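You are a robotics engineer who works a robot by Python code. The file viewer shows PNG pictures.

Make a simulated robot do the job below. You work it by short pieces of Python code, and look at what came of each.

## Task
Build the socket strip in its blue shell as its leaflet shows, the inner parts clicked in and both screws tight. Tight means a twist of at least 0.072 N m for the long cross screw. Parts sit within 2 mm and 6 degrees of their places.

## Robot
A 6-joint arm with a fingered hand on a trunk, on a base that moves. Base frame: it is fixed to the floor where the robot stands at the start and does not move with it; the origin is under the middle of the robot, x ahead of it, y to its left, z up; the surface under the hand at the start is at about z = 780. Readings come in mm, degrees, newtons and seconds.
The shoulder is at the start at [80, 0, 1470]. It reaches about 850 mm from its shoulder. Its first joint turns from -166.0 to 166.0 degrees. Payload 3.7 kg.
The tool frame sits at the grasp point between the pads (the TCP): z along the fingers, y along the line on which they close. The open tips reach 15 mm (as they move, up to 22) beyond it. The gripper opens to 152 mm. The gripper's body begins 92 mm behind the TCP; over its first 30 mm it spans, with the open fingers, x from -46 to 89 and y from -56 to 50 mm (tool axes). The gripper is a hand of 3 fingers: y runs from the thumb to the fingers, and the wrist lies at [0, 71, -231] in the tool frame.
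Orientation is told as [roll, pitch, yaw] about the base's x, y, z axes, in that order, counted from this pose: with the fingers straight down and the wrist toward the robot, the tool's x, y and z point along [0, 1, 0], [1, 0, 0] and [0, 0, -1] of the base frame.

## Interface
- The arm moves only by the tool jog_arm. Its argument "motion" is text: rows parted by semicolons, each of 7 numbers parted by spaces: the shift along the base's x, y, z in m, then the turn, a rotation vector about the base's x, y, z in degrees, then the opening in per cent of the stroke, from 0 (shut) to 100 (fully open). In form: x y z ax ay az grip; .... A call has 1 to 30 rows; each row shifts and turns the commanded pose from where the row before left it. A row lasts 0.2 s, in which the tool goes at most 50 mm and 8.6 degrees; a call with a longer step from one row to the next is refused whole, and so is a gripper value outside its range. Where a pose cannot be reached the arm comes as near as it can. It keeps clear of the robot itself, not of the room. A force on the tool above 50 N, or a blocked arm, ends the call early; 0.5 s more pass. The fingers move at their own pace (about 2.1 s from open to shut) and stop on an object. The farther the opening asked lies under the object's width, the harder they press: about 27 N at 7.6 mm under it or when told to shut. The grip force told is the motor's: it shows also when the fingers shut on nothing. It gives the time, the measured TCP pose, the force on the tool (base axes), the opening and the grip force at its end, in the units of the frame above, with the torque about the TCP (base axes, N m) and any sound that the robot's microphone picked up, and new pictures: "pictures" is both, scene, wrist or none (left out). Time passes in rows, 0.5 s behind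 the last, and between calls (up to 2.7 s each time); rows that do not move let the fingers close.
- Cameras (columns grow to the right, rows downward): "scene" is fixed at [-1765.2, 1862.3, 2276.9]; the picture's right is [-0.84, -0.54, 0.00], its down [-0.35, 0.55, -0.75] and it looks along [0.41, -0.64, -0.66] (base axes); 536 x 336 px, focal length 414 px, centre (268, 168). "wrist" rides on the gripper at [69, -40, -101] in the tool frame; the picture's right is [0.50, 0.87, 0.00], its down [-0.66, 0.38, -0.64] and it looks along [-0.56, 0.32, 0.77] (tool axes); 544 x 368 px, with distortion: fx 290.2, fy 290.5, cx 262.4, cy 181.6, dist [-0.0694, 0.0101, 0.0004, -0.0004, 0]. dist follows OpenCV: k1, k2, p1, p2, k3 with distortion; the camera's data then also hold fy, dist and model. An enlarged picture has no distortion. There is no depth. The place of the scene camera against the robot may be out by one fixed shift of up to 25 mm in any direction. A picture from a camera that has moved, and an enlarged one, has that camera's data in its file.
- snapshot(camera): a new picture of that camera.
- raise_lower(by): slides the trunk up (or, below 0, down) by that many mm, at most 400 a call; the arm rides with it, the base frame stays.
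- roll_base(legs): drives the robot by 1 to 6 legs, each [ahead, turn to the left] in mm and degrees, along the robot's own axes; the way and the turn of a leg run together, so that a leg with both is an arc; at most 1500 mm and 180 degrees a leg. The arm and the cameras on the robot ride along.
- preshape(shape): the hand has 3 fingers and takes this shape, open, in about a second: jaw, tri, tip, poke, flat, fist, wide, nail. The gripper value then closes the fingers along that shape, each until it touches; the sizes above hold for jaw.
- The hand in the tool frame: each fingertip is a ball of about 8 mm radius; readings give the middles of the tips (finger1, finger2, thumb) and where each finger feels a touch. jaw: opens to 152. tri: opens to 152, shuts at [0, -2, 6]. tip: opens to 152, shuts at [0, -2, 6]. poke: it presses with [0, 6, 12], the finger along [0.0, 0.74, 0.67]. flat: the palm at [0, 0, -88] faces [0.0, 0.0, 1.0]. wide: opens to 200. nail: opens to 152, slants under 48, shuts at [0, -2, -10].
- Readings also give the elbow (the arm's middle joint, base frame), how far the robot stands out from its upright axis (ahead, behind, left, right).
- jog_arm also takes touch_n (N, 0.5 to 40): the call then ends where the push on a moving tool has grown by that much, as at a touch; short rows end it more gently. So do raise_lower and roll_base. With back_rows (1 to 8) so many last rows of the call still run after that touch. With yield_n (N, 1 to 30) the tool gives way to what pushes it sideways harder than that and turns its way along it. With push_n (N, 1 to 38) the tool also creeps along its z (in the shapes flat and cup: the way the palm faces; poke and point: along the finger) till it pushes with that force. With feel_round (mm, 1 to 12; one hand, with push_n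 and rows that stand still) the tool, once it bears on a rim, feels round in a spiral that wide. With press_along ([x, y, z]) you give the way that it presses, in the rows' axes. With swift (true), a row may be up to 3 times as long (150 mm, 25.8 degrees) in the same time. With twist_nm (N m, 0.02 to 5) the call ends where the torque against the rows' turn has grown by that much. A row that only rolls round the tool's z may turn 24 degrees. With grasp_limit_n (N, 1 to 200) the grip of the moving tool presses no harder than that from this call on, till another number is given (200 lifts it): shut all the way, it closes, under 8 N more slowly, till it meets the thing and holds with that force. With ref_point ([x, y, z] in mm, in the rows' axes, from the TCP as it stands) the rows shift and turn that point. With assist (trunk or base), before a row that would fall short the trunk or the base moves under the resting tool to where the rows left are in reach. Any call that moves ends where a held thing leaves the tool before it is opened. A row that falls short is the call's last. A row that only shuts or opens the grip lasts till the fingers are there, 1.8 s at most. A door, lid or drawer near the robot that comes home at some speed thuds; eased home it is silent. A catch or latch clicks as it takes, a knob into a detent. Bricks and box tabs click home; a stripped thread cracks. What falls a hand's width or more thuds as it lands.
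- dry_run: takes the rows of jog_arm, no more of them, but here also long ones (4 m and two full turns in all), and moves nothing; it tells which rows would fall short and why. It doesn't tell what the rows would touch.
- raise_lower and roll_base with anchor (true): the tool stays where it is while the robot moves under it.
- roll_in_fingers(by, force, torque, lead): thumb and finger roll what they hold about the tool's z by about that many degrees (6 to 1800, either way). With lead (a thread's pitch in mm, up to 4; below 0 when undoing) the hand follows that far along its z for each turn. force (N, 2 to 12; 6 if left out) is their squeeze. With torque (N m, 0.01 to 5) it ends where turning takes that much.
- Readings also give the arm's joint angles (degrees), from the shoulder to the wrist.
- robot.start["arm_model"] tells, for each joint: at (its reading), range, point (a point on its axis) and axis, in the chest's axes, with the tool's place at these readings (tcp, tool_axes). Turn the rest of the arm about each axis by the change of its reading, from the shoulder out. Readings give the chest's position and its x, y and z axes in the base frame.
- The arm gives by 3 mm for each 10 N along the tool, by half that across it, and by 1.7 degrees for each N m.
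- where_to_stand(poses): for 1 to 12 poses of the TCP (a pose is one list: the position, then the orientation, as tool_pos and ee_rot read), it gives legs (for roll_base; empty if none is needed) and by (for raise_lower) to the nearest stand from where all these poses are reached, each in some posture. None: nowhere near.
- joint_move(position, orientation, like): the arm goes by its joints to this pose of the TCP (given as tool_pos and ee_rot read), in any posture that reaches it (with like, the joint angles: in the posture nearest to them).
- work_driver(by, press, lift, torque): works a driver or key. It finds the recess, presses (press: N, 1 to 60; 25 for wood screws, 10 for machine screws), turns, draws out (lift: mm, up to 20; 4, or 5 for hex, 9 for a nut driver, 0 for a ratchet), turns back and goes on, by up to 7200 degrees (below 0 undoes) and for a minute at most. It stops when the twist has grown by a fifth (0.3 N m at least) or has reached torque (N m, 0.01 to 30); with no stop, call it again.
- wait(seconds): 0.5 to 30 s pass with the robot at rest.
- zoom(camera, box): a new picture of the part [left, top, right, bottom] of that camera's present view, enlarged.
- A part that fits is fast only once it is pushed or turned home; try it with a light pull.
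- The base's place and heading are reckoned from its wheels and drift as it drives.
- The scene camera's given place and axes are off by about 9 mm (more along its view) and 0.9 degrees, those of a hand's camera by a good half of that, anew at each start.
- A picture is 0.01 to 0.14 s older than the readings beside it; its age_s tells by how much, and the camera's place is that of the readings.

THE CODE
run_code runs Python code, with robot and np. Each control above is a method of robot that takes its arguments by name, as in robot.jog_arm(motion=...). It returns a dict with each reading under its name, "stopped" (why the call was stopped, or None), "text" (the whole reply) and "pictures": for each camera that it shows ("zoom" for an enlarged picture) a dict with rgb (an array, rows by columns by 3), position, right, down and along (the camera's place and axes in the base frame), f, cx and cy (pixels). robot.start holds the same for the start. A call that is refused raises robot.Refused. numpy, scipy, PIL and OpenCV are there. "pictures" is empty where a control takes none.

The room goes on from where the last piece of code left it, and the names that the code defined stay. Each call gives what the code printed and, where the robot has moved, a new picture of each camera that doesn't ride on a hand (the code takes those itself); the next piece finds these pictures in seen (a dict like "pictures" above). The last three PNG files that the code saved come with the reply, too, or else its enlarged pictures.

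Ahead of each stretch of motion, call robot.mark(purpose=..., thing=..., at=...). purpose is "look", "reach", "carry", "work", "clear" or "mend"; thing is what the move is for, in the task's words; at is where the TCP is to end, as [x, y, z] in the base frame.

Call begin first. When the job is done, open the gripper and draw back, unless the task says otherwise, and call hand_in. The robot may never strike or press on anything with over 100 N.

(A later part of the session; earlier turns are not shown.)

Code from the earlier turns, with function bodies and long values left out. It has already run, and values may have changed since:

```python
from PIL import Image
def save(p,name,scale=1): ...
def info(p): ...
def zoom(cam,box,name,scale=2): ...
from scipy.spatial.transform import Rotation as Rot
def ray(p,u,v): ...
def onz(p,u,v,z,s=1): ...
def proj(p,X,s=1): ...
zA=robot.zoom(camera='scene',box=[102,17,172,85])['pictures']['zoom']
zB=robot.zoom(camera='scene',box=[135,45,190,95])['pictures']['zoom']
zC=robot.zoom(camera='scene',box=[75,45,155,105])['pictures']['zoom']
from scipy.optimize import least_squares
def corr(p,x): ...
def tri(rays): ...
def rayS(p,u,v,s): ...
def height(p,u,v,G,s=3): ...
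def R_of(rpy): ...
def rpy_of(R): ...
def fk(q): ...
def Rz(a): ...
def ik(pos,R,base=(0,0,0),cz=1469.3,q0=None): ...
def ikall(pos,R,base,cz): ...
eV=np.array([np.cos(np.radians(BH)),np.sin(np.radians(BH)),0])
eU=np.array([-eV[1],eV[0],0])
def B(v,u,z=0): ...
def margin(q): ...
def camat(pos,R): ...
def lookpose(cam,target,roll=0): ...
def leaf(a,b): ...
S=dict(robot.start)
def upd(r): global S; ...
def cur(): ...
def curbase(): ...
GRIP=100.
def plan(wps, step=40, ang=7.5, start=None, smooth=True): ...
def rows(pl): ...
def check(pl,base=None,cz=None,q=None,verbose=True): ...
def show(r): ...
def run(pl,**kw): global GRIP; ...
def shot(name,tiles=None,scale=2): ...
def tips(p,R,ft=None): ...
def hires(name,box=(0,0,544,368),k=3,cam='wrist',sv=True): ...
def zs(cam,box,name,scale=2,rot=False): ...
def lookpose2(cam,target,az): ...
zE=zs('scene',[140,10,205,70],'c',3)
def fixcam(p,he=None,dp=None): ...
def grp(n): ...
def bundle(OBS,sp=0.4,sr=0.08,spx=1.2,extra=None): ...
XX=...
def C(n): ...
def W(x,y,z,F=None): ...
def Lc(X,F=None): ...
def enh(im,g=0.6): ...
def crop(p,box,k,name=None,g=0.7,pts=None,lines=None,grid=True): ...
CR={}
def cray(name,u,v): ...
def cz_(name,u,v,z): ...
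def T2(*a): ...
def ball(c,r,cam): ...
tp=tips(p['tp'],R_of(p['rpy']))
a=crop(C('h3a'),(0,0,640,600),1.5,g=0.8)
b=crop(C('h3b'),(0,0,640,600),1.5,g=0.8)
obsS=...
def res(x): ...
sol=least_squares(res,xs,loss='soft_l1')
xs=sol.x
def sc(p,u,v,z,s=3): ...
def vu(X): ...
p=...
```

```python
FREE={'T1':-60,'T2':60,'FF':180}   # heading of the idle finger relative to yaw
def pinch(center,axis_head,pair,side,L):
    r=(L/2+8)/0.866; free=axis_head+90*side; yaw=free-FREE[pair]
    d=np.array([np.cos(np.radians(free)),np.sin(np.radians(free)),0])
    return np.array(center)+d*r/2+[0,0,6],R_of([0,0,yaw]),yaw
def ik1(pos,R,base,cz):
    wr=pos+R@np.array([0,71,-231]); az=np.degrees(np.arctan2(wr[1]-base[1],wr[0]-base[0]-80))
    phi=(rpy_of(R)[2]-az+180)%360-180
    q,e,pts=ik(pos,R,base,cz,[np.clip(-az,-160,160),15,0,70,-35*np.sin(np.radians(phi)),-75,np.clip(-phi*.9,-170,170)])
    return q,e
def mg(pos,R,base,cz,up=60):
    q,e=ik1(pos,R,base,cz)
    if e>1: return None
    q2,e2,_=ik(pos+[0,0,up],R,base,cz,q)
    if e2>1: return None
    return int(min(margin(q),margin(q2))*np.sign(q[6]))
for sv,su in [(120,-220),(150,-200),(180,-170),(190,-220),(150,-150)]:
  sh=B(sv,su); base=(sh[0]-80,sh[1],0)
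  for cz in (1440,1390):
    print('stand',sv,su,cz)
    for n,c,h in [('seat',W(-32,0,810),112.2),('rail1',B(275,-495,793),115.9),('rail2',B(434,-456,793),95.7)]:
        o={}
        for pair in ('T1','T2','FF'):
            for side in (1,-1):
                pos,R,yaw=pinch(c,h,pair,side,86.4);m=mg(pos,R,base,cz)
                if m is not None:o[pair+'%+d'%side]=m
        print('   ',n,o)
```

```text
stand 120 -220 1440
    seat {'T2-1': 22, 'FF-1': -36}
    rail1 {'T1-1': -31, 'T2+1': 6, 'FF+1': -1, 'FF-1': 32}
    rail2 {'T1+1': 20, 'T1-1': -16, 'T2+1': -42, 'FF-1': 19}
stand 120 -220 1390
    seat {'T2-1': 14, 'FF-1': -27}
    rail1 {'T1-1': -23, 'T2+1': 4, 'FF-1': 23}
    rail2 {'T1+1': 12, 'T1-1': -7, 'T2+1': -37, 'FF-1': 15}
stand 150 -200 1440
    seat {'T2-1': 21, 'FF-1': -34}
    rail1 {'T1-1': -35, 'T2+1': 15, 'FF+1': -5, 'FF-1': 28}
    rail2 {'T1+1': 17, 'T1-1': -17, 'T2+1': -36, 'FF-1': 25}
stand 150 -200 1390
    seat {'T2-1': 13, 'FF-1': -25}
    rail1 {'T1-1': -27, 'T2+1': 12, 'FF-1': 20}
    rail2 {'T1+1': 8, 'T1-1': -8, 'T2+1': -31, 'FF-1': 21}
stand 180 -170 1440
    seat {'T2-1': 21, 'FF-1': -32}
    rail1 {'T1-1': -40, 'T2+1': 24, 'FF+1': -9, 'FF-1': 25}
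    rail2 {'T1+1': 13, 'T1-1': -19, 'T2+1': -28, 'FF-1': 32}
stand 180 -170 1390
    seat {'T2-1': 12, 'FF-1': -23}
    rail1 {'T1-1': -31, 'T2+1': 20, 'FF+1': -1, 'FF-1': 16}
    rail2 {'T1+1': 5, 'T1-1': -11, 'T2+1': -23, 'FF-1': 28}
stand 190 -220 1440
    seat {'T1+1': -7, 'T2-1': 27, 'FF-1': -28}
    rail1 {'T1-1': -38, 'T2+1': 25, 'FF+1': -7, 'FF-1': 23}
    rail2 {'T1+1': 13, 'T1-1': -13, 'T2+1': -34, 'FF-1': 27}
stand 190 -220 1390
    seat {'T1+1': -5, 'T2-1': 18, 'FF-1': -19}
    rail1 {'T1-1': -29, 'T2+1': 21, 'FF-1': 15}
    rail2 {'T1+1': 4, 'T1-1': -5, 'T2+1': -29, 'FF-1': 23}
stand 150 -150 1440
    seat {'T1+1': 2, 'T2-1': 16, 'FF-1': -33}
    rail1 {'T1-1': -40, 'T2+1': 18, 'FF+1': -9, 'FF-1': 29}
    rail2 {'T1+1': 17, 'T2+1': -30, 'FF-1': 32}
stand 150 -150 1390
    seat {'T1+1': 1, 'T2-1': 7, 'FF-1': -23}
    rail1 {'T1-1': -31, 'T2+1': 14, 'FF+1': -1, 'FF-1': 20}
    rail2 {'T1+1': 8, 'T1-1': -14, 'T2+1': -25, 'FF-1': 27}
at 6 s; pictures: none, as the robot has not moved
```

```python
FD={'T1':np.array([-.866,.5,0]),'T2':np.array([.866,.5,0]),'FF':np.array([0,-1.,0])}
def hd(a): return np.array([np.cos(np.radians(a)),np.sin(np.radians(a)),0])
def pinch(center,free,L,tilt=0,pair='T1'):
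    # center: midpoint of the two tip balls; free: heading toward the idle finger; tilt raises the idle finger
    r=(L/2+8)/0.866; R=R_of([0,0,free-FREE[pair]]); R=Rot.from_rotvec(np.cross(hd(free),[0,0,1])*np.radians(tilt)).as_matrix()@R
    loc=-FD[pair]*r/2+[0,0,6]
    return np.array(center)-R@loc,R
def desc(pos,R,base,cz,up=60):
    q,e=ik1(pos,R,base,cz)
    if e>1: return '--'
    q2,e2,pts=ik(pos+[0,0,up],R,base,cz,q)
    if e2>1: return 'lift-'
    return '%d(q2 %d q7 %d)'%(min(margin(q),margin(q2)),q2[1],q2[6])
for sv,su in [(76,-30),(90,-150),(120,-140),(100,-200)]:
  sh=B(sv,su); base=(sh[0]-80,sh[1],0)
  for cz in (1469,1400,1330):
    print('stand',sv,su,cz,end=': ')
    for n,c,h,L,t in [('seat',W(-32,9.5,809),22.2,86.4,25),('r1',B(275,-495,793),25.9,86.4,25),('r2',B(434,-456,793),5.7,86.4,25),('sh+6',W(6,0,818),112.2,38,28),('sh-70',W(-70,0,818),112.2,38,28),('red1',B(280,-280,789),-49,38,28),('red2',B(454,-617,789),-49,38,28),('lamp',B(394,285,800),112,20,20)]:
        pos,R=pinch(c,h,L,t);print(n,desc(pos,R,base,cz),end=' ')
    print()
```

```text
stand 76 -30 1469: seat 5(q2 -13 q7 -25) r1 -- r2 -- sh+6 34(q2 -20 q7 -130) sh-70 8(q2 -20 q7 -159) red1 11(q2 0 q7 -18) red2 -- lamp 47(q2 14 q7 -89) 
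stand 76 -30 1400: seat lift- r1 48(q2 24 q7 -123) r2 -- sh+6 19(q2 -20 q7 -131) sh-70 13(q2 -19 q7 -155) red1 lift- red2 -- lamp 34(q2 13 q7 -97) 
stand 76 -30 1330: seat -- r1 37(q2 25 q7 -125) r2 31(q2 35 q7 -83) sh+6 6(q2 -15 q7 -131) sh-70 7(q2 -15 q7 -151) red1 -- red2 -- lamp 21(q2 16 q7 -103) 
stand 90 -150 1469: seat lift- r1 55(q2 3 q7 -116) r2 39(q2 18 q7 -65) sh+6 39(q2 -13 q7 -94) sh-70 34(q2 -20 q7 -113) red1 0(q2 -10 q7 3) red2 -- lamp -- 
stand 90 -150 1400: seat -- r1 42(q2 3 q7 -119) r2 29(q2 17 q7 -73) sh+6 25(q2 -12 q7 -99) sh-70 19(q2 -20 q7 -116) red1 -- red2 -- lamp 37(q2 30 q7 -82) 
stand 90 -150 1330: seat -- r1 27(q2 6 q7 -122) r2 16(q2 19 q7 -80) sh+6 13(q2 -8 q7 -105) sh-70 6(q2 -16 q7 -119) red1 -- red2 -- lamp 24(q2 30 q7 -89) 
stand 120 -140 1469: seat lift- r1 49(q2 3 q7 -122) r2 43(q2 15 q7 -69) sh+6 36(q2 -18 q7 -89) sh-70 31(q2 -25 q7 -111) red1 3(q2 -14 q7 0) red2 -- lamp -- 
stand 120 -140 1400: seat -- r1 43(q2 3 q7 -125) r2 29(q2 14 q7 -77) sh+6 21(q2 -17 q7 -95) sh-70 16(q2 -25 q7 -114) red1 lift- red2 -- lamp 33(q2 25 q7 -81) 
stand 120 -140 1330: seat -- r1 28(q2 6 q7 -127) r2 17(q2 16 q7 -84) sh+6 8(q2 -13 q7 -101) sh-70 2(q2 -22 q7 -117) red1 -- red2 -- lamp 20(q2 26 q7 -89) 
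stand 100 -200 1469: seat lift- r1 51(q2 -4 q7 -113) r2 36(q2 11 q7 -62) sh+6 44(q2 -8 q7 -84) sh-70 36(q2 -17 q7 -97) red1 lift- red2 -- lamp -- 
stand 100 -200 1400: seat -- r1 36(q2 -4 q7 -117) r2 23(q2 11 q7 -70) sh+6 30(q2 -7 q7 -90) sh-70 22(q2 -16 q7 -102) red1 -- red2 -- lamp -- 
stand 100 -200 1330: seat -- r1 24(q2 0 q7 -120) r2 11(q2 13 q7 -78) sh+6 15(q2 -3 q7 -97) sh-70 9(q2 -12 q7 -107) red1 -- red2 8(q2 41 q7 -26) lamp 28(q2 38 q7 -82)
at 6 s; pictures: none, as the robot has not moved
```

```python
for sv,su in [(60,-140),(80,-120),(80,-160),(100,-130),(60,-190)]:
  sh=B(sv,su); base=(sh[0]-80,sh[1],0)
  for cz in (1469,1440):
    print('stand',sv,su,cz,end=': ')
    for n,c,h,L,t in [('seatN',W(-32,9.5,809),22.2,86.4,32),('seatF',W(-32,-9.5,809),22.2,86.4,32),('r1',B(275,-495,793),25.9,86.4,32),('r2',B(434,-456,793),5.7,86.4,32),('red1',B(280,-280,789),-49,38,30),('lamp',B(394,285,800),112,20,30)]:
        pos,R=pinch(c,h,L,t);print(n,desc(pos,R,base,cz,50),end=' ')
    print()
```

```text
stand 60 -140 1469: seatN 2(q2 -1 q7 -2) seatF 4(q2 0 q7 -5) r1 55(q2 6 q7 -116) r2 33(q2 20 q7 -58) red1 3(q2 -5 q7 5) lamp -- 
stand 60 -140 1440: seatN lift- seatF lift- r1 55(q2 5 q7 -116) r2 45(q2 18 q7 -63) red1 lift- lamp 24(q2 27 q7 -78) 
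stand 80 -120 1469: seatN 2(q2 -6 q7 -1) seatF 3(q2 -4 q7 -4) r1 50(q2 8 q7 -121) r2 35(q2 19 q7 -62) red1 6(q2 -7 q7 0) lamp 22(q2 22 q7 -76) 
stand 80 -120 1440: seatN lift- seatF lift- r1 49(q2 7 q7 -122) r2 47(q2 18 q7 -66) red1 0(q2 -8 q7 -2) lamp 43(q2 20 q7 -80) 
stand 80 -160 1469: seatN 0(q2 0 q7 2) seatF 2(q2 0 q7 0) r1 53(q2 1 q7 -118) r2 47(q2 14 q7 -60) red1 2(q2 -9 q7 9) lamp -- 
stand 80 -160 1440: seatN lift- seatF lift- r1 52(q2 0 q7 -119) r2 43(q2 13 q7 -63) red1 lift- lamp 16(q2 28 q7 -74) 
stand 100 -130 1469: seatN 0(q2 -6 q7 3) seatF 1(q2 -5 q7 0) r1 46(q2 5 q7 -125) r2 46(q2 15 q7 -65) red1 6(q2 -11 q7 1) lamp 27(q2 21 q7 -73) 
stand 100 -130 1440: seatN lift- seatF lift- r1 46(q2 4 q7 -125) r2 46(q2 13 q7 -68) red1 0(q2 -12 q7 -1) lamp 45(q2 20 q7 -77) 
stand 60 -190 1469: seatN 1(q2 5 q7 3) seatF 3(q2 7 q7 0) r1 58(q2 -1 q7 -110) r2 46(q2 14 q7 -54) red1 0(q2 -6 q7 17) lamp -- 
stand 60 -190 1440: seatN lift- seatF lift- r1 51(q2 -2 q7 -112) r2 40(q2 13 q7 -58) red1 lift- lamp --
at 6 s; pictures: none, as the robot has not moved
```

```python
for sv,su in [(80,-120),(100,-130),(120,-130),(100,-170),(120,-190),(140,-160)]:
  sh=B(sv,su); base=(sh[0]-80,sh[1],0)
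  for cz in (1469,):
    print('stand',sv,su,cz,end=': ')
    for n,c,h,L,t,pr in [('seatN',W(-32,9.5,809),22.2,86.4,24,'T2'),('r1',B(275,-495,793),25.9,86.4,24,'T2'),('r2',B(434,-456,793),5.7,86.4,24,'T2'),('red1',B(280,-280,789),-49,38,30,'T1'),('lamp',B(394,285,800),112,20,25,'T1')]:
        pos,R=pinch(c,h,L,t,pr);print(n,desc(pos,R,base,cz,55),end=' ')
    print()
```

```text
stand 80 -120 1469: seatN 37(q2 -15 q7 75) r1 -- r2 -- red1 5(q2 -8 q7 0) lamp -- 
stand 100 -130 1469: seatN 37(q2 -17 q7 79) r1 -- r2 -- red1 5(q2 -11 q7 1) lamp -- 
stand 120 -130 1469: seatN 35(q2 -20 q7 82) r1 -- r2 -- red1 6(q2 -14 q7 0) lamp 27(q2 22 q7 -72) 
stand 100 -170 1469: seatN 40(q2 -14 q7 88) r1 1(q2 22 q7 -19) r2 -- red1 1(q2 -12 q7 11) lamp -- 
stand 120 -190 1469: seatN 40(q2 -14 q7 96) r1 lift- r2 15(q2 21 q7 19) red1 0(q2 -16 q7 17) lamp -- 
stand 140 -160 1469: seatN 35(q2 -20 q7 93) r1 0(q2 21 q7 -25) r2 14(q2 23 q7 14) red1 4(q2 -19 q7 7) lamp --
at 6 s; pictures: none, as the robot has not moved
```

```python
for sv,su in [(100,-130),(110,-170),(130,-160),(130,-200)]:
  sh=B(sv,su); base=(sh[0]-80,sh[1],0)
  for cz in (1469,1430):
   for t in (30,35):
    print('stand',sv,su,cz,t,end=': ')
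    for n,c,h,L,t,pr in [('seatN',W(-32,9.5,809),22.2,86.4,t,'T2'),('r1',B(275,-495,793),25.9,86.4,t,'T2'),('r2',B(434,-456,793),5.7,86.4,t,'T2'),('lamp',B(394,285,800),112,20,25,'T1'),('red2',B(454,-617,789),-49,38,30,'T1')]:
        pos,R=pinch(c,h,L,t,pr);print(n,desc(pos,R,base,cz,50),end=' ')
    print()
```

```text
stand 100 -130 1469 30: seatN 37(q2 -21 q7 79) r1 -- r2 -- lamp -- red2 -- 
stand 100 -130 1469 35: seatN 36(q2 -23 q7 81) r1 -- r2 -- lamp -- red2 -- 
stand 100 -130 1430 30: seatN 28(q2 -21 q7 83) r1 lift- r2 15(q2 28 q7 13) lamp 45(q2 23 q7 -79) red2 -- 
stand 100 -130 1430 35: seatN 27(q2 -24 q7 85) r1 0(q2 27 q7 -29) r2 16(q2 24 q7 9) lamp 45(q2 23 q7 -79) red2 -- 
stand 110 -170 1469 30: seatN 39(q2 -18 q7 92) r1 3(q2 20 q7 -26) r2 20(q2 22 q7 12) lamp -- red2 -- 
stand 110 -170 1469 35: seatN 39(q2 -20 q7 96) r1 4(q2 20 q7 -30) r2 22(q2 18 q7 8) lamp -- red2 -- 
stand 110 -170 1430 30: seatN 30(q2 -18 q7 95) r1 lift- r2 11(q2 19 q7 17) lamp 24(q2 29 q7 -72) red2 -- 
stand 110 -170 1430 35: seatN 30(q2 -20 q7 98) r1 lift- r2 14(q2 16 q7 14) lamp 24(q2 29 q7 -72) red2 -- 
stand 130 -160 1469 30: seatN 36(q2 -21 q7 94) r1 3(q2 21 q7 -29) r2 18(q2 21 q7 10) lamp -- red2 -- 
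stand 130 -160 1469 35: seatN 37(q2 -23 q7 100) r1 4(q2 21 q7 -33) r2 20(q2 18 q7 6) lamp -- red2 -- 
stand 130 -160 1430 30: seatN 28(q2 -22 q7 97) r1 lift- r2 9(q2 19 q7 15) lamp 39(q2 25 q7 -73) red2 -- 
stand 130 -160 1430 35: seatN 28(q2 -24 q7 102) r1 lift- r2 11(q2 16 q7 11) lamp 39(q2 25 q7 -73) red2 -- 
stand 130 -200 1469 30: seatN 40(q2 -16 q7 103) r1 lift- r2 16(q2 14 q7 15) lamp -- red2 -- 
stand 130 -200 1469 35: seatN 40(q2 -17 q7 109) r1 0(q2 13 q7 -31) r2 19(q2 11 q7 10) lamp -- red2 -- 
stand 130 -200 1430 30: seatN 31(q2 -16 q7 106) r1 lift- r2 9(q2 13 q7 20) lamp -- red2 -- 
stand 130 -200 1430 35: seatN 31(q2 -18 q7 110) r1 lift- r2 11(q2 10 q7 16) lamp -- red2 --
at 6 s; pictures: none, as the robot has not moved
```

```python
for sv,su in [(110,-140),(110,-170),(130,-160),(130,-130)]:
  sh=B(sv,su); base=(sh[0]-80,sh[1],0)
  for cz in (1469,1430):
   for t in (10,22):
    print('stand',sv,su,cz,t,end=': ')
    for n,c,h,L,t,pr in [('seatN',W(-32,9.5,809),22.2,86.4,t,'T2'),('r1+',B(275,-495,793),205.9,86.4,t,'T2'),('r2',B(434,-456,793),5.7,86.4,t,'T2')]:
        pos,R=pinch(c,h,L,t,pr);print(n,desc(pos,R,base,cz,50),end=' ')
    print()
```

```text
stand 110 -140 1469 10: seatN 27(q2 -9 q7 83) r1+ 1(q2 5 q7 169) r2 -- 
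stand 110 -140 1469 22: seatN 38(q2 -17 q7 82) r1+ -- r2 -- 
stand 110 -140 1430 10: seatN 21(q2 -9 q7 88) r1+ 2(q2 4 q7 168) r2 -- 
stand 110 -140 1430 22: seatN 29(q2 -17 q7 86) r1+ -- r2 11(q2 31 q7 18) 
stand 110 -170 1469 10: seatN 31(q2 -7 q7 88) r1+ -- r2 -- 
stand 110 -170 1469 22: seatN 40(q2 -14 q7 89) r1+ -- r2 -- 
stand 110 -170 1430 10: seatN 24(q2 -7 q7 93) r1+ -- r2 -- 
stand 110 -170 1430 22: seatN 32(q2 -14 q7 93) r1+ -- r2 9(q2 25 q7 22) 
stand 130 -160 1469 10: seatN 31(q2 -11 q7 88) r1+ 4(q2 0 q7 167) r2 -- 
stand 130 -160 1469 22: seatN 38(q2 -17 q7 90) r1+ -- r2 -- 
stand 130 -160 1430 10: seatN 24(q2 -11 q7 93) r1+ 4(q2 0 q7 166) r2 -- 
stand 130 -160 1430 22: seatN 29(q2 -18 q7 94) r1+ -- r2 7(q2 24 q7 20) 
stand 130 -130 1469 10: seatN 28(q2 -13 q7 83) r1+ 7(q2 5 q7 164) r2 -- 
stand 130 -130 1469 22: seatN 35(q2 -20 q7 83) r1+ -- r2 -- 
stand 130 -130 1430 10: seatN 21(q2 -13 q7 88) r1+ 7(q2 4 q7 164) r2 -- 
stand 130 -130 1430 22: seatN 27(q2 -21 q7 87) r1+ -- r2 10(q2 30 q7 16)
at 6 s; pictures: none, as the robot has not moved
```

```python
pT=np.array([365,-62,925.]);RT=R_of([-4,-2,130])
pl=plan([((305,70,900),R_of([6,4,147]),100),(pT,RT,80)]);check(pl,verbose=False)
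print([[round(x@eV),round(x@eU),round(x[2])] for p_,R_,g in pl for x in tips(p_,R_)])
robot.mark(purpose='reach',thing='first contact rail',at=[430,-255,925])
r=run(pl)
r=upd(robot.roll_base(legs=[[0,-40],[126,18]]));show(r);print(r['robot x, y, heading'],r['chest position'],r['chest axes'])
hires('h4',k=3)
zG=zs('scene',[135,10,205,70],'c',3)
```

```text
rows 6 worst 0.0 margin 22.6 q end [   6.  -11.  115.  -24.  -74. -134.]
[[228, -20, 871], [335, 73, 836], [367, -64, 873], [226, -39, 884], [340, 49, 860], [362, -92, 887], [225, -58, 898], [345, 24, 884], [356, -120, 900], [226, -88, 902], [352, -15, 894], [353, -159, 904], [228, -118, 906], [359, -54, 905], [349, -198, 908], [230, -148, 910], [365, -93, 915], [345, -237, 912], [233, -177, 915], [371, -134, 926], [340, -275, 916]]
{'stopped': None, 'time_s': 8.2, 'tool_pos': [363.2, -62.1, 925.9], 'ee_rot': [-4.2, -2.1, 130.4], 'force': [0.4, 0.6, 0.0], 'ft_torque': [-0.06, 0.02, -0.03], 'grip_width': 119.5, 'grip_force': 0.2, 'joint angles': [6.6, -11.0, 0.0, 115.0, -23.1, -73.5, -134.9]}
   fingertips: [[53.9, 30.9, 7.3], [-53.6, 30.5, 6.8], [0.5, -66.4, 6.7]]
   joints allow a turn about the tool's z of: [60.0, -30.0]
{'stopped': None, 'time_s': 12.0, 'tool_pos': [431.7, -243.4, 923.7], 'ee_rot': [-3.9, -2.3, 110.6], 'force': [0.1, 0.1, 0.5], 'ft_torque': [0.01, 0.01, 0.04], 'grip_width': 117.7, 'grip_force': 0.1, 'joint angles': [6.3, -10.8, 0.0, 114.8, -23.3, -73.8, -134.7]}
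   fingertips: [[59.5, 34.0, 5.9], [-59.3, 33.9, 5.7], [-0.3, -68.8, 5.4]]
[110.6, -59.6, -20.0] [111.5, -59.8, 1469.9] [[0.94, -0.3413, -0.0015], [0.3413, 0.94, -0.0004], [0.0016, -0.0002, 1.0]]
h4 (1209, 1778, 3) 16 tiles axes spread 0.0
at 12 s; pictures: scene, h4.png, c.png
```

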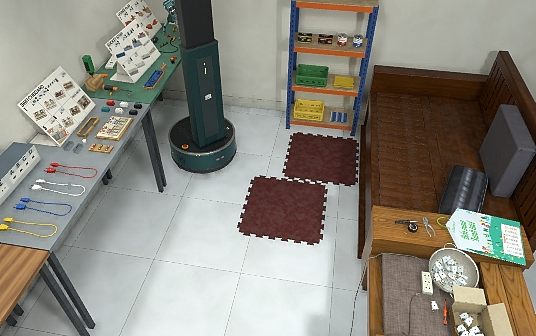

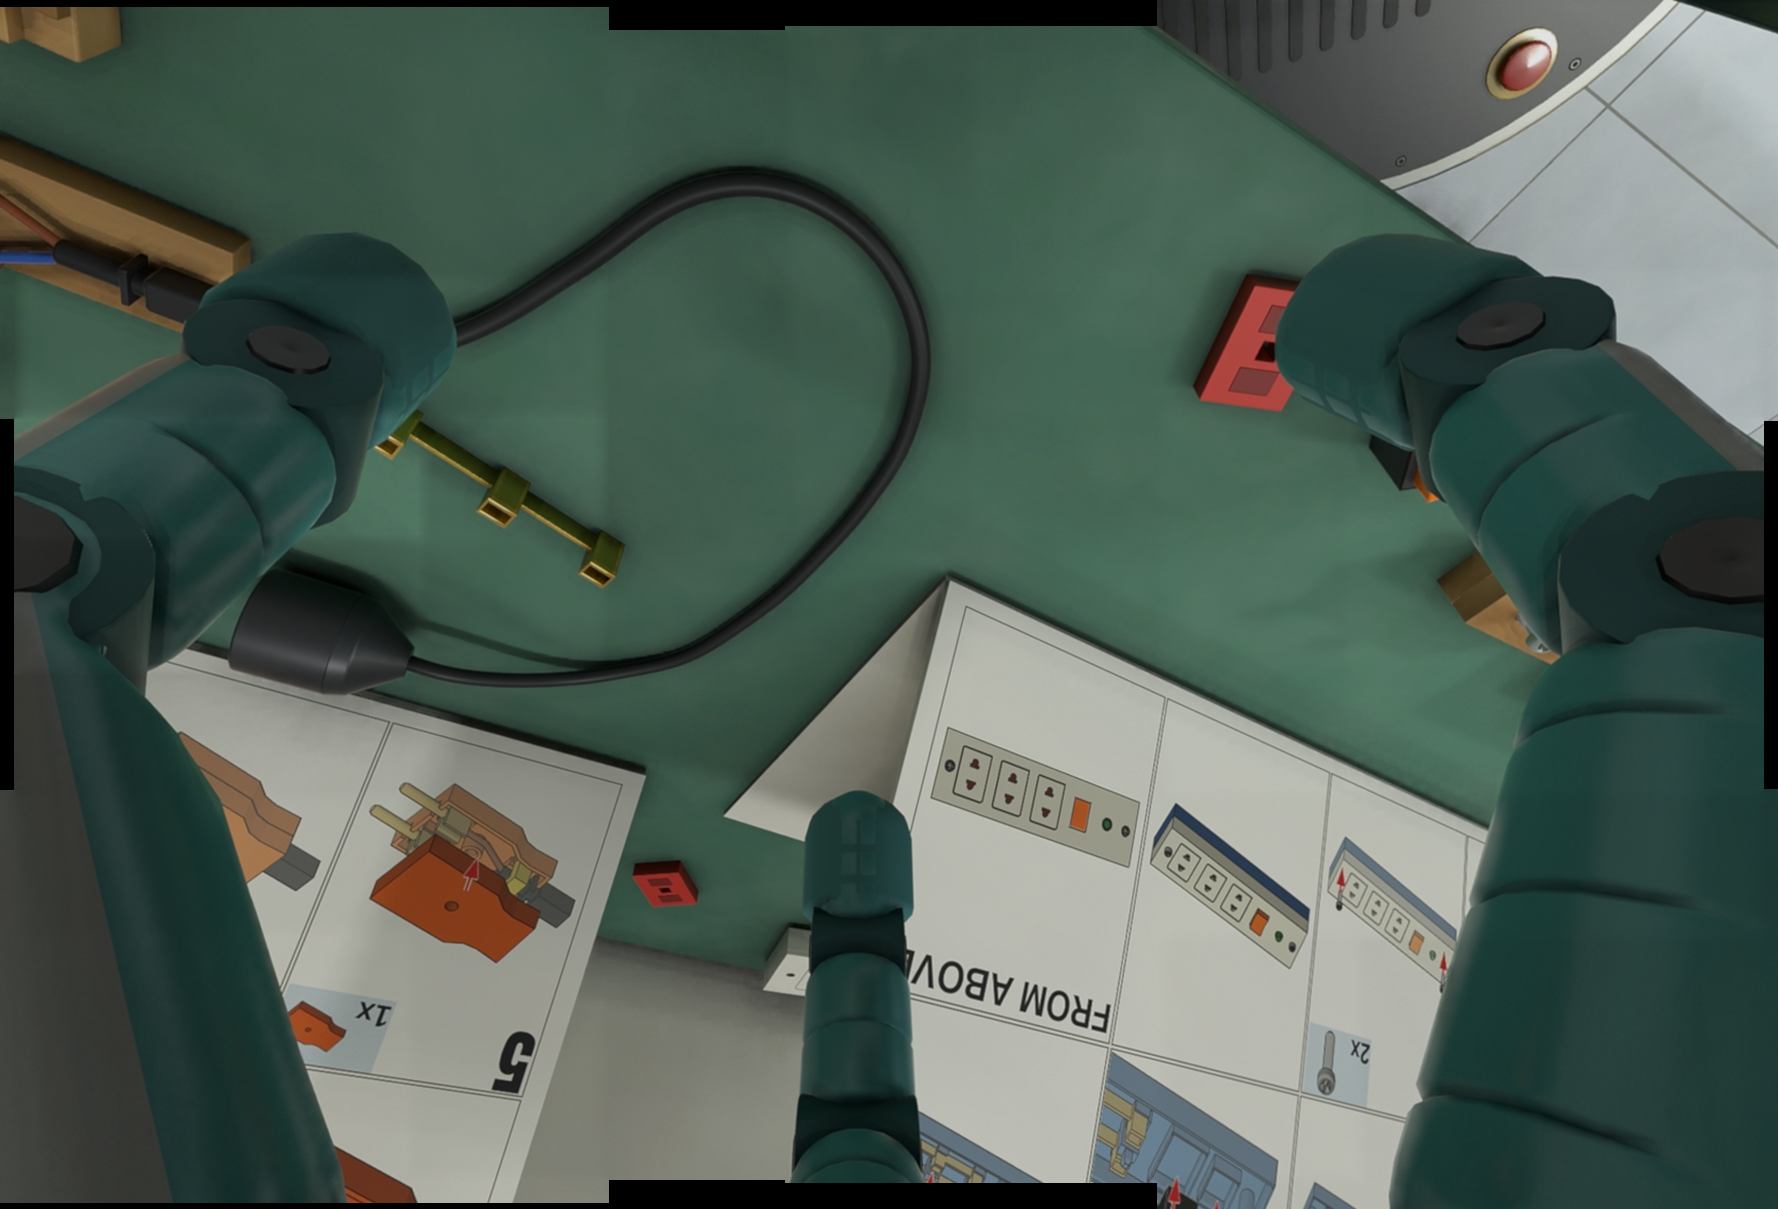

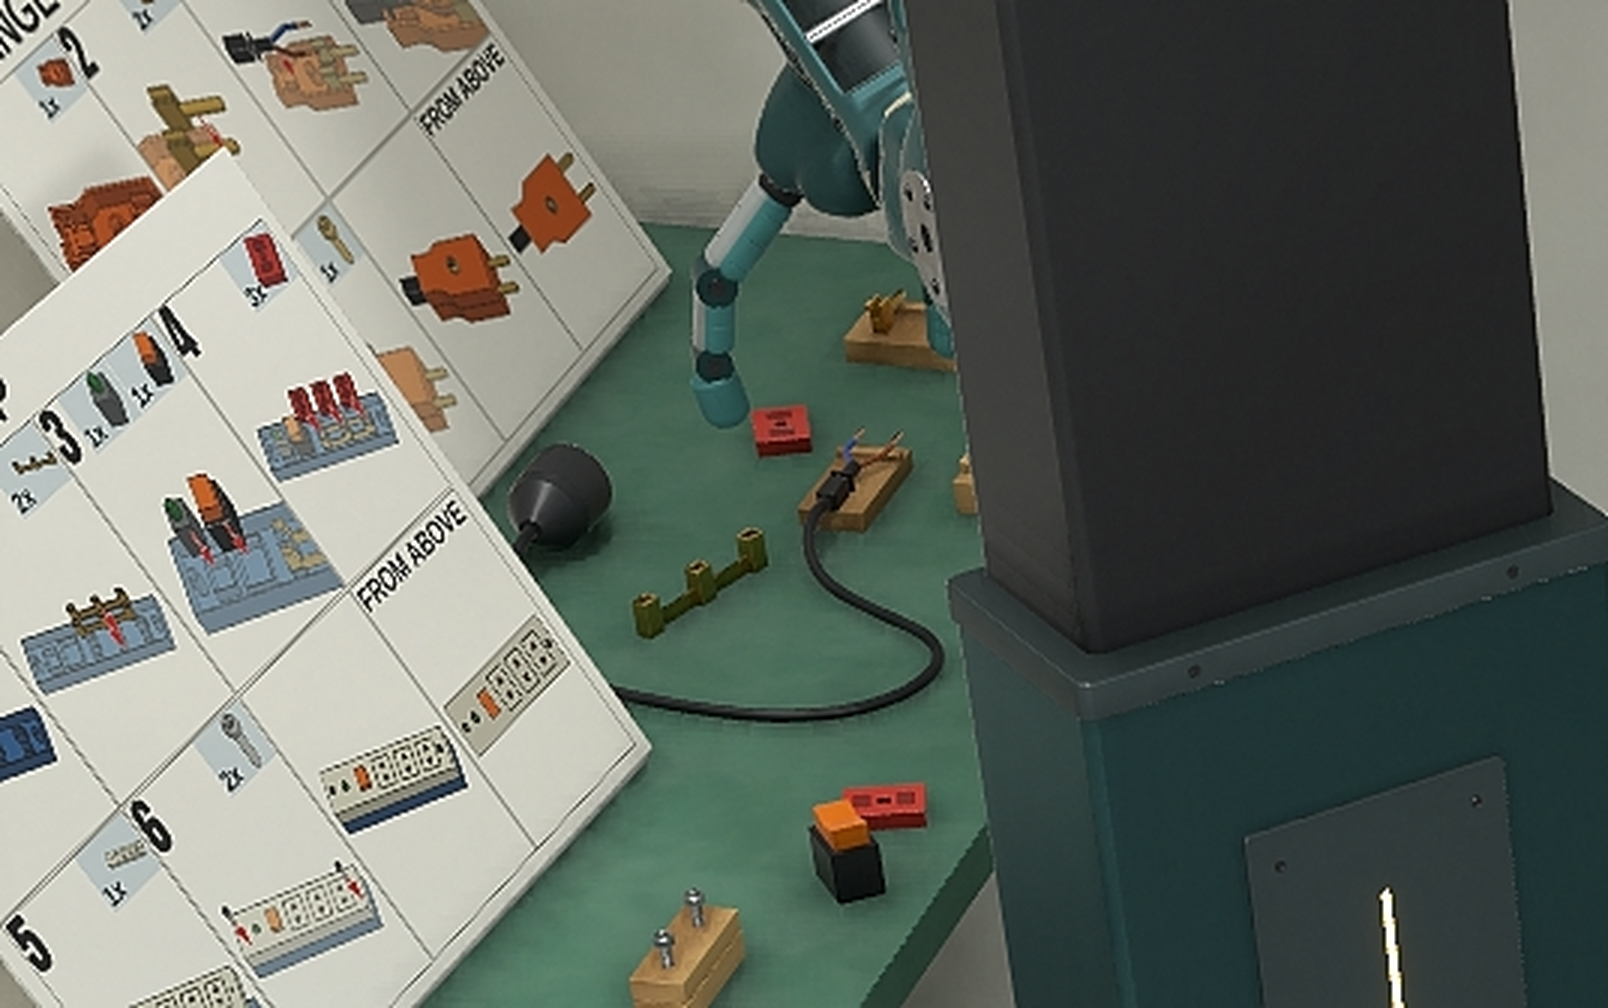

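```python
p=C('h4')
for n,uv in [('d1',(1166.5,698.5)),('d2',(1332.5,773)),('d3',(1468,836))]:
    X=onz(p,*uv,XX[n][2]);print(n,X,X-XX[n])
for n,uv,z in [('red3 a',(633,875),790),('red3 b',(683,874),790),('red3 c',(697,904),790),('red3 d',(650,907),790),('cover t',(763,989),799),('cover b',(789,926),781),('cover hole',(790,974),799),('wall',(600,940),781),('wall',(760,972),781),('leaf2',(646,773),788),('leaf2 up',(520,1190),900),('leaf1 c',(949,576),788),('foot',(724,817),782),('plug',(232,650),800),('plug',(410,660),800),('cord',(600,672),790),('cord',(800,560),785),('cord',(920,350),785),('cord',(745,180),785),('cord',(470,330),785),
 ('r2 a',(597,573),797),('r2 b',(498,512),797),('r2 c',(385,445),797),('red1 a',(1200,400),790),('red1 b',(1282,412),790),('red1 c',(1251,286),790)]:
    X=onz(p,*uv,z);print(n,X,vu(X))
hires('h4s',box=(105,120,196,182),k=6,sv=False)
crop(C('h4s'),(0,0,560,400),3,'a',g=0.6)
zs('wrist',[180,255,271,316],'b',2)
zs('wrist',[270,310,400,368],'c',2,True);
```

```text
d1 [458.2 -15.2 793.7] [ 3.1 10.1  0. ]
d2 [424.8  85.3 791.3] [ 0.2 12.8  0. ]
d3 [391.5 178.2 793.6] [ 0.3 10.4  0. ]
red3 a [747.5 -53.  790. ] [ 671.5 -332.7  790. ]
red3 b [725.8 -36.7 790. ] [ 657.6 -309.4  790. ]
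red3 c [745.4  -8.2 790. ] [ 686.5 -290.4  790. ]
red3 d [768.8 -22.6 790. ] [ 702.8 -312.6  790. ]
cover t [783.6  86.  799. ] [ 757.6 -217.8  799. ]
cover b [737.5  58.8 781. ] [ 704.6 -225.4  781. ]
cover hole [754.5  79.7 799. ] [ 728.3 -212.5  799. ]
wall [842.7  -1.6 781. ] [ 779.  -321.3  781. ]
wall [798.6  96.6 781. ] [ 775.5 -213.7  781. ]
leaf2 [ 670.9 -110.2  788. ] [ 578.9 -356.6  788. ]
leaf2 up [912.4  27.3 900. ] [ 854.5 -320.9  900. ]
leaf1 c [ 489.7 -122.9  788. ] [ 406.4 -299.5  788. ]
foot [677.8 -54.1 782. ] [ 606.6 -307.2  782. ]
plug [ 714.4 -273.4  800. ] [ 557.3 -524.   800. ]
plug [ 667.6 -227.5  800. ] [ 531.3 -463.8  800. ]
cord [ 628.  -170.8  790. ] [ 516.2 -396.4  790. ]
cord [ 528.1 -161.2  785. ] [ 427.4 -349.5  785. ]
cord [ 444.9 -200.2  785. ] [ 335.6 -354.1  785. ]
cord [ 450.9 -267.1  785. ] [ 315.8 -418.2  785. ]
cord [ 541.6 -288.6  785. ] [ 391.6 -472.6  785. ]
r2 a [ 579.1 -209.4  797. ] [ 456.3 -413.5  797. ]
r2 b [ 582.4 -247.3  797. ] [ 445.  -449.8  797. ]
r2 c [ 586.6 -284.8  797. ] [ 434.7 -486.   797. ]
red1 a [ 388.5 -135.6  790. ] [ 307.9 -272.9  790. ]
red1 b [ 371.1 -115.8  790. ] [ 299.4 -248.   790. ]
red1 c [ 362.7 -160.4  790. ] [ 274.7 -286.   790. ]
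h4s (386, 566, 3) 4 tiles axes spread 0.0
at 12 s; pictures: a.png, b.png, c.png
```

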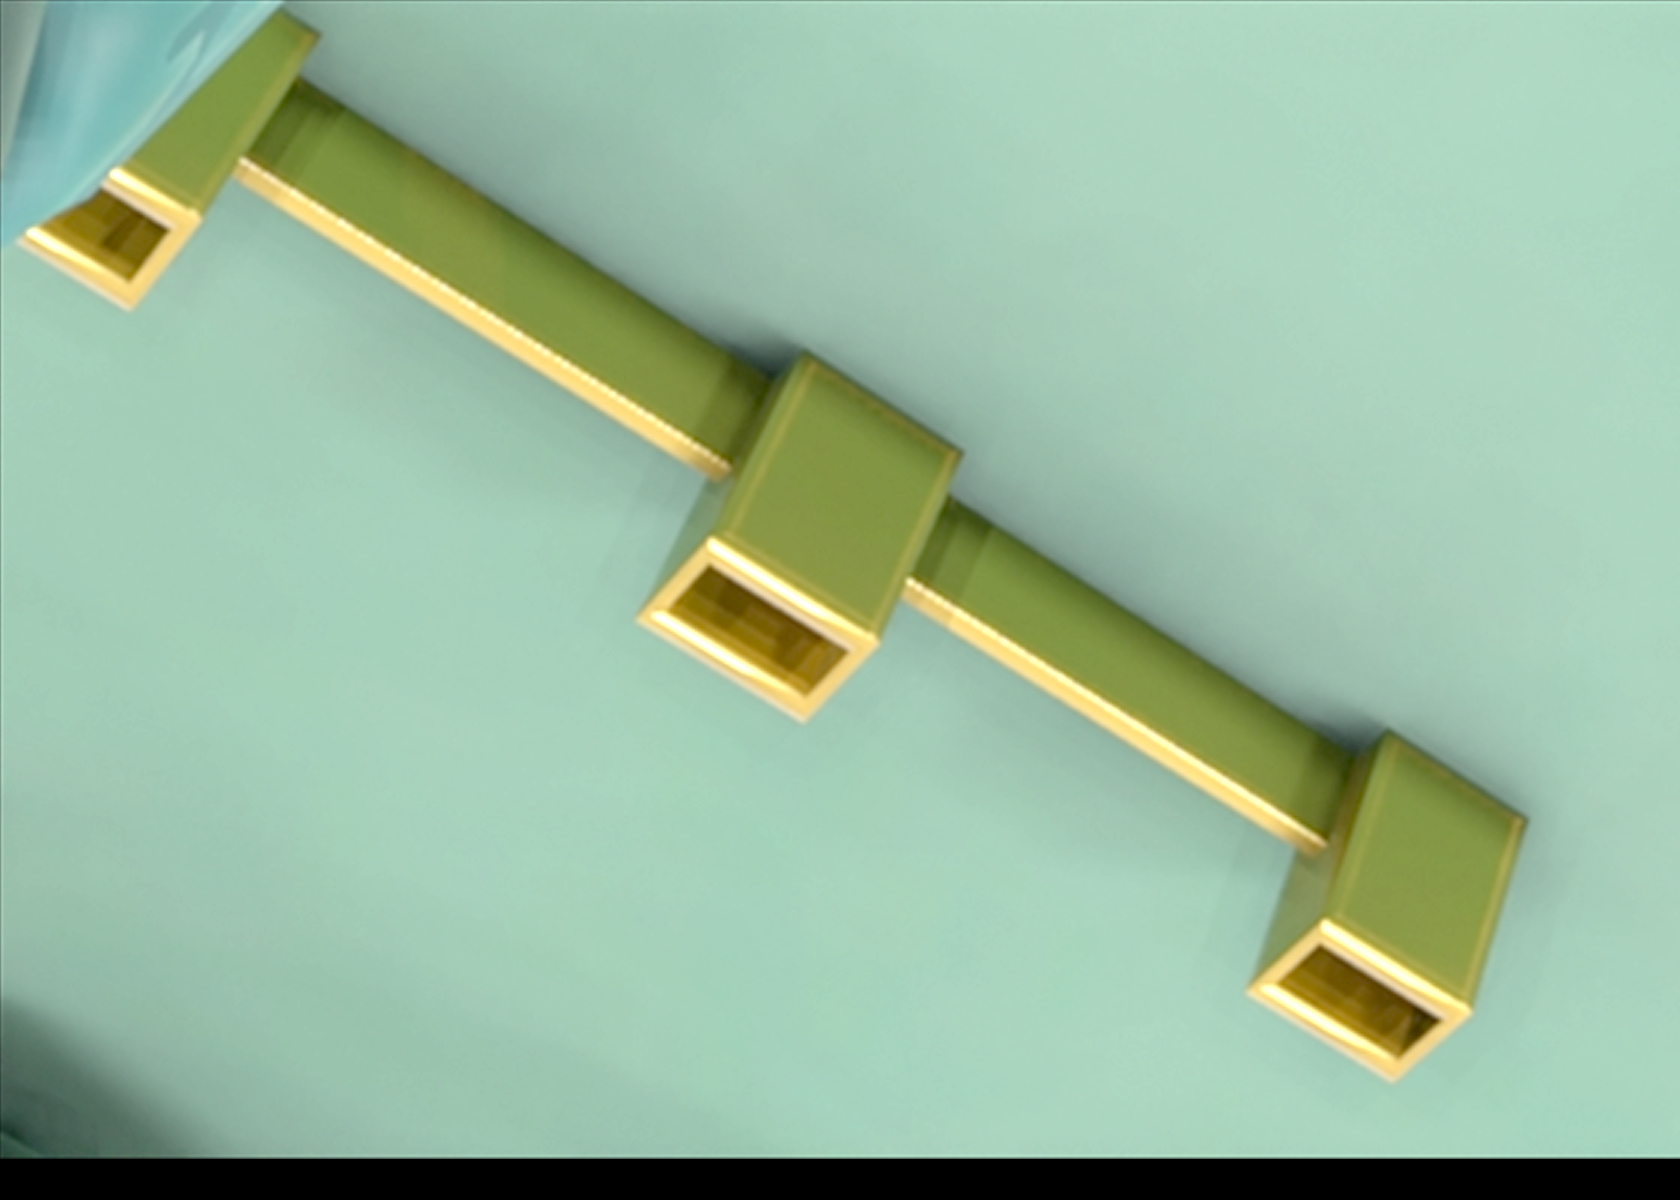

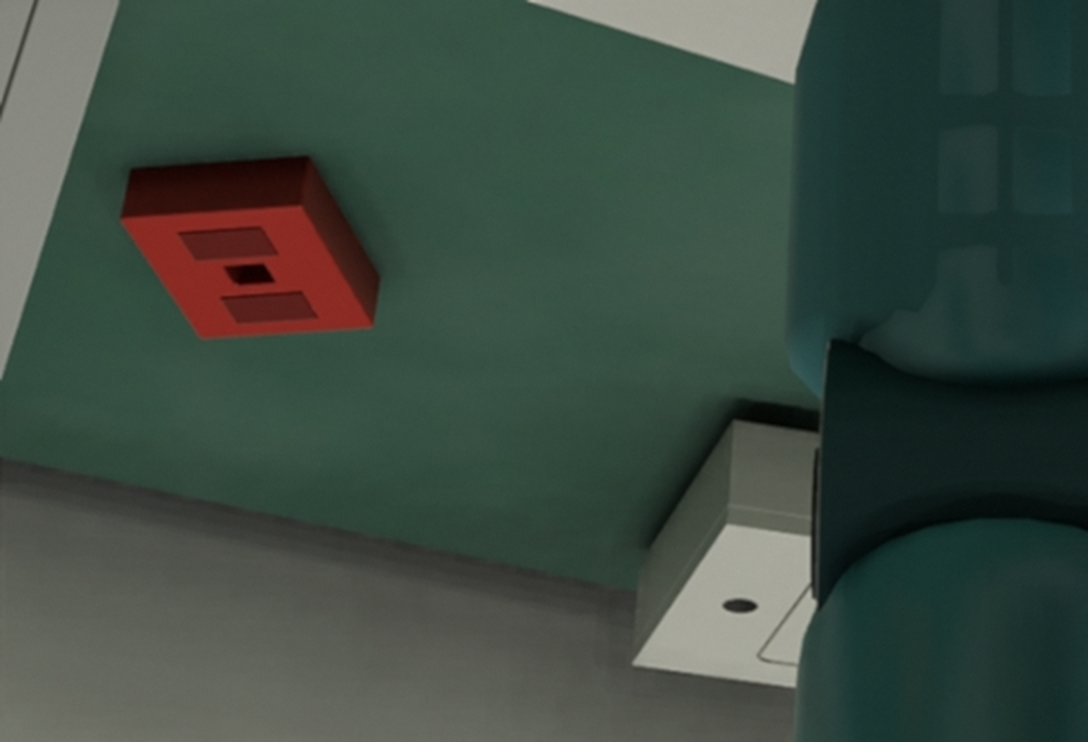

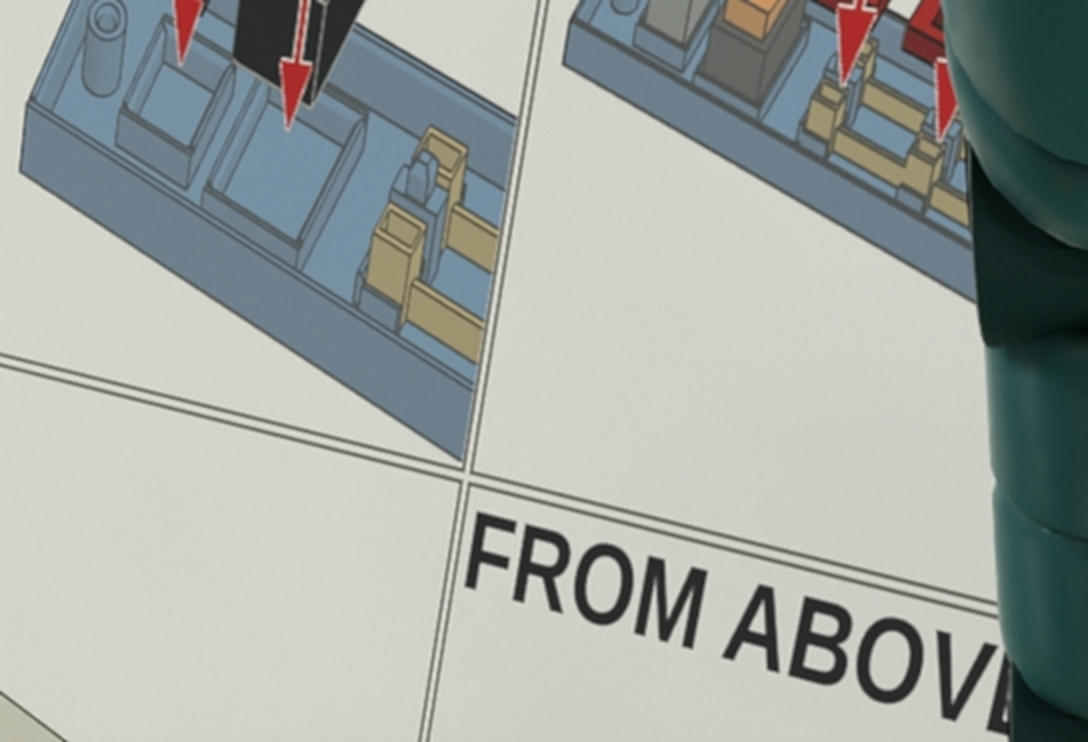

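```python
def cuv(name,u,v):
    p,l,t,k=CR[name]; return np.array([(u+.5)/k-.5+l,(v+.5)/k-.5+t])
# rail frame: x along (+u), y toward the robot
ob=[((1,-1,1,1),(1323,919)),((1,1,1,1),(1473,1010)),((1,1,-1,1),(1395,1082)),((1,-1,-1,1),(1246,993)),((1,-1,1,0),(1389,731)),((1,1,1,0),(1529,819)),
 ((0,-1,1,1),(710,536)),((0,1,1,1),(879,640)),((0,1,-1,1),(805,722)),((0,-1,-1,1),(636,619)),((0,-1,1,0),(804,350)),((0,1,1,0),(964,452)),
 ((-1,1,1,1),(203,215)),((-1,1,-1,1),(131,311)),((-1,1,1,0),(321,35)),((-1,-1,-1,1),(17,241))]
p=C('h4s')
def f(x):
    r=[]
    for (i,a,b,c),uv in ob:
        X=np.array([x[0],x[1],x[2]])+hd(x[3])*(38*i+a*x[4]/2)+hd(x[3]+90)*b*x[5]/2+[0,0,c*x[6]]
        r+=list(proj(p,X)[0]-cuv('a',*uv))
    return r
s=least_squares(f,[582,-247,780,95,10,8,16]);print(np.round(s.x,2).tolist(),np.abs(s.fun).max())
r2=s.x.copy()
print('bar', [ (cz_('a',u,v,z)-r2[:3]).round(1) for u,v,z in[(910,578,r2[2]+9),(910,578,r2[2]+10)]])
```

```text
[583.35, -246.98, 779.77, 95.06, 9.09, 8.1, 16.94] 16.21556481710532
bar [array([-2.4,  5.1,  9. ]), array([-3.3,  4.8, 10. ])]
at 12 s; pictures: none, as the robot has not moved
```

```python
def f(x):
    r=[]
    for (i,a,b,c),uv in ob:
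        xx=a*x[4]/2 if i==0 else i*38+a*x[7]/2
        X=np.array([x[0],x[1],x[2]])+hd(x[3])*xx+hd(x[3]+90)*b*x[5]/2+[0,0,c*x[6]]
        r+=list(proj(p,X)[0]-cuv('a',*uv))
    return r
s=least_squares(f,[582,-247,780,95,10,8,16,9]);print(np.round(s.x,2).tolist(),np.round(s.fun,1))
for (i,a,b,c),uv in ob:
    X=cz_('a',*uv,s.x[2]+c*s.x[6])-s.x[:3];print((i,a,b,c),round(X@hd(s.x[3]),2),round(X@hd(s.x[3]+90),2))
```

```text
[583.82, -246.78, 779.21, 95.03, 10.18, 8.13, 16.98, 8.39] [  3.7   1.2  -5.5  -3.7  -5.6  -4.2   3.4   0.8   2.4   0.6  -5.2  -3.5   2.8   1.6   2.9   1.9   2.4   1.2   2.7   1.5   2.    1.3   2.3   2.    1.5   2.8
   1.9   1.5   1.6   2.  -12.9  -7.3]
(1, -1, 1, 1) 33.22 3.86
(1, 1, 1, 1) 43.4 4.0
(1, 1, -1, 1) 43.5 -4.22
(1, -1, -1, 1) 33.31 -4.32
(1, -1, 1, 0) 33.45 3.88
(1, 1, 1, 0) 43.38 4.04
(0, -1, 1, 1) -5.56 4.03
(0, 1, 1, 1) 4.57 4.09
(0, 1, -1, 1) 4.7 -4.1
(0, -1, -1, 1) -5.54 -4.08
(0, -1, 1, 0) -5.46 4.08
(0, 1, 1, 0) 4.61 4.16
(-1, 1, 1, 1) -34.18 4.41
(-1, 1, -1, 1) -34.12 -4.0
(-1, 1, 1, 0) -34.15 4.25
(-1, -1, -1, 1) -40.2 -3.95
at 12 s; pictures: none, as the robot has not moved
```

```python
ob=ob[:-1]
s=least_squares(f,[582,-247,780,95,10,8,16,9]);print(np.round(s.x,2).tolist(),np.round(s.fun,1));r2=s.x.copy()
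print('bar', [ ((cz_('a',u,v,z)-r2[:3])@np.c_[hd(r2[3]),hd(r2[3]+90),[0,0,1]]).round(1) for u,v,z in[(910,578,r2[2]+9),(910,578,r2[2]+10),(903,592,r2[2]+10),(948,494,r2[2])]])
print(C('h4')['position'])
```

```text
[579.62, -248.52, 784.14, 94.8, 9.95, 8.03, 16.64, 9.95] [ 0.8 -0.1  0.   0.4 -0.5 -0.1  0.1 -0.4 -0.4 -0.7  0.   0.5  0.6 -0.1  0.5  0.3 -0.4 -0.2  0.   0.  -0.1 -0.3 -0.   0.4 -0.3  0.8 -0.3 -0.4 -0.  -0. ]
bar [array([5.5, 2.1, 9. ]), array([ 5.3,  3. , 10. ]), array([ 5.6,  1.8, 10. ]), array([5.9, 0.8, 0. ])]
[ 377.4 -309.8 1019.4]
at 12 s; pictures: none, as the robot has not moved
```

```python
def jplan(pos,R,g=None,qseed=None,start=None,q0=None,lift=0,ang=7.8,step=42):
    b,cz=curbase(); p0,R0_=cur() if start is None else start[:2]; g0=GRIP if start is None or len(start)<3 else start[2]; g=g0 if g is None else g
    qa,e,_=ik(p0,R0_,b,cz,S['joint angles'] if q0 is None else q0)
    if qseed is None:
        wr=pos+R@np.array([0,71,-231]); sh=np.array(b[:2])+80*hd(b[2])[:2]; az=np.degrees(np.arctan2(wr[1]-sh[1],wr[0]-sh[0]));phi=(rpy_of(R)[2]-az+180)%360-180
        qseed=[np.clip(-(az-b[2]),-160,160),15,0,70,-35*np.sin(np.radians(phi)),-75,np.clip(-phi*.9,-170,170)]
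    qb,e2,_=ik(pos,R,b,cz,qseed)
    if e>1 or e2>1: print('IK ERR',e,e2)
    Rb=Rz(b[2]);tb=np.array([b[0],b[1],cz])+Rb@np.array([-2.6,0,0])
    ts=np.linspace(0,1,301);PP=[];RR=[]
    for t in ts:
        pp,Rr,_=fk(qa+(qb-qa)*t);PP.append(Rb@pp+tb+[0,0,lift*np.sin(np.pi*t)]);RR.append(Rb@Rr)
    c=np.r_[0,np.cumsum([max(np.linalg.norm(PP[i+1]-PP[i])/step,np.degrees(Rot.from_matrix(RR[i+1]@RR[i].T).magnitude())/ang) for i in range(300)])]
    n=int(np.ceil(c[-1]));out=[(p0,R0_,g0)]
    for k in range(1,n):
        i=int(np.argmin(abs(c-c[-1]*k/n)));out.append((PP[i],RR[i],g0+(g-g0)*k/n))
    out.append((np.array(pos,float),R,g));return out
def ftips(w):
    r=8+w/2;return np.array([[.866*r,.5*r,6],[-.866*r,.5*r,6],[0,-r,6]])
def tipreport(pl,every=2):
    for p_,R_,g in pl[::every]+[pl[-1]]:
        print(vu(p_).round(),rpy_of(R_).round(),[vu(x).round().astype(int).tolist() for x in tips(p_,R_,ftips(g*1.52))])
c1=np.array([447,-345,797.]);posA,RA=pinch(c1+[0,0,42],25.2,86,30,'T2')
pl=jplan(posA,RA,78);check(pl,verbose=False);tipreport(pl)
print(proj(camat(posA,RA),[c1+hd(115)*43,c1-hd(115)*43]),camat(posA,RA)['position']-c1)
print(robot.dry_run(motion='; '.join(rows(pl)))['text'])
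```

```text
rows 20 worst 0.0 margin 4.8 q end [  36.   22.   56.   12. -110.  -30.]
[ 307. -389.  924.] [ -4.  -2. 111.] [[249, -352, 915], [368, -356, 923], [305, -457, 915]]
[ 321. -388.  906.] [ -8. -10.  99.] [[273, -339, 898], [387, -369, 914], [306, -453, 888]]
[ 333. -391.  893.] [-10. -18.  86.] [[298, -332, 888], [400, -389, 907], [306, -449, 867]]
[ 343. -398.  884.] [ -9. -24.  73.] [[322, -333, 884], [408, -413, 901], [306, -445, 850]]
[ 351. -409.  877.] [ -5. -30.  58.] [[345, -342, 884], [409, -440, 893], [306, -443, 837]]
[ 354. -423.  871.] [  0. -34.  41.] [[365, -357, 885], [403, -469, 885], [304, -441, 828]]
[ 353. -439.  867.] [  8. -35.  23.] [[379, -379, 888], [390, -496, 875], [301, -439, 823]]
[ 347. -455.  863.] [ 15. -33.   6.] [[386, -405, 890], [369, -519, 864], [297, -438, 821]]
[ 337. -469.  860.] [ 21. -29. -11.] [[387, -433, 890], [344, -536, 854], [291, -436, 823]]
[ 323. -480.  859.] [ 25. -23. -25.] [[380, -460, 889], [315, -546, 844], [284, -434, 828]]
[ 305. -488.  859.] [ 27. -14. -38.] [[366, -485, 887], [282, -547, 837], [276, -431, 837]]
[ 305. -488.  859.] [ 27. -14. -38.] [[366, -485, 887], [282, -547, 837], [276, -431, 837]]
[[140.5 107.1]
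 [229.8 206.3]] [-23.3  65.8 169.1]
every row is in reach
fingertips at the last pose, as now bent (base frame): [[522.0, -308.0, 889.0], [466.0, -400.0, 837.0], [416.0, -292.0, 838.0]]
at 12 s; pictures: scene
```

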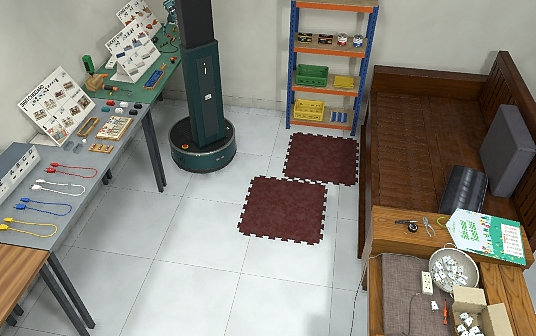

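```python
robot.mark(purpose='reach',thing='first contact rail',at=(posA-[0,0,44]).round().tolist())
r=run(pl); print(posA,rpy_of(RA))
hires('h5',box=(0,0,400,300),k=3)
```

```text
{'stopped': None, 'time_s': 16.4, 'tool_pos': [465.1, -334.7, 860.9], 'ee_rot': [26.4, -14.3, -38.2], 'force': [-0.2, 0.0, -0.5], 'ft_torque': [0.01, -0.02, 0.0], 'grip_width': 119.4, 'grip_force': 0.0, 'joint angles': [35.7, 22.4, 0.0, 55.5, 11.7, -110.5, -28.9]}
   fingertips: [[58.9, 34.4, 6.4], [-59.3, 34.0, 6.4], [0.0, -68.2, 6.0]]
   joints allow a turn about the tool's z of: [200.0, -140.0]
[ 467.4 -335.4  858.9] [ 26.6 -14.5 -38.2]
h5 (974, 1288, 3) 9 tiles axes spread 0.0
at 16 s; pictures: scene, h5.png
```

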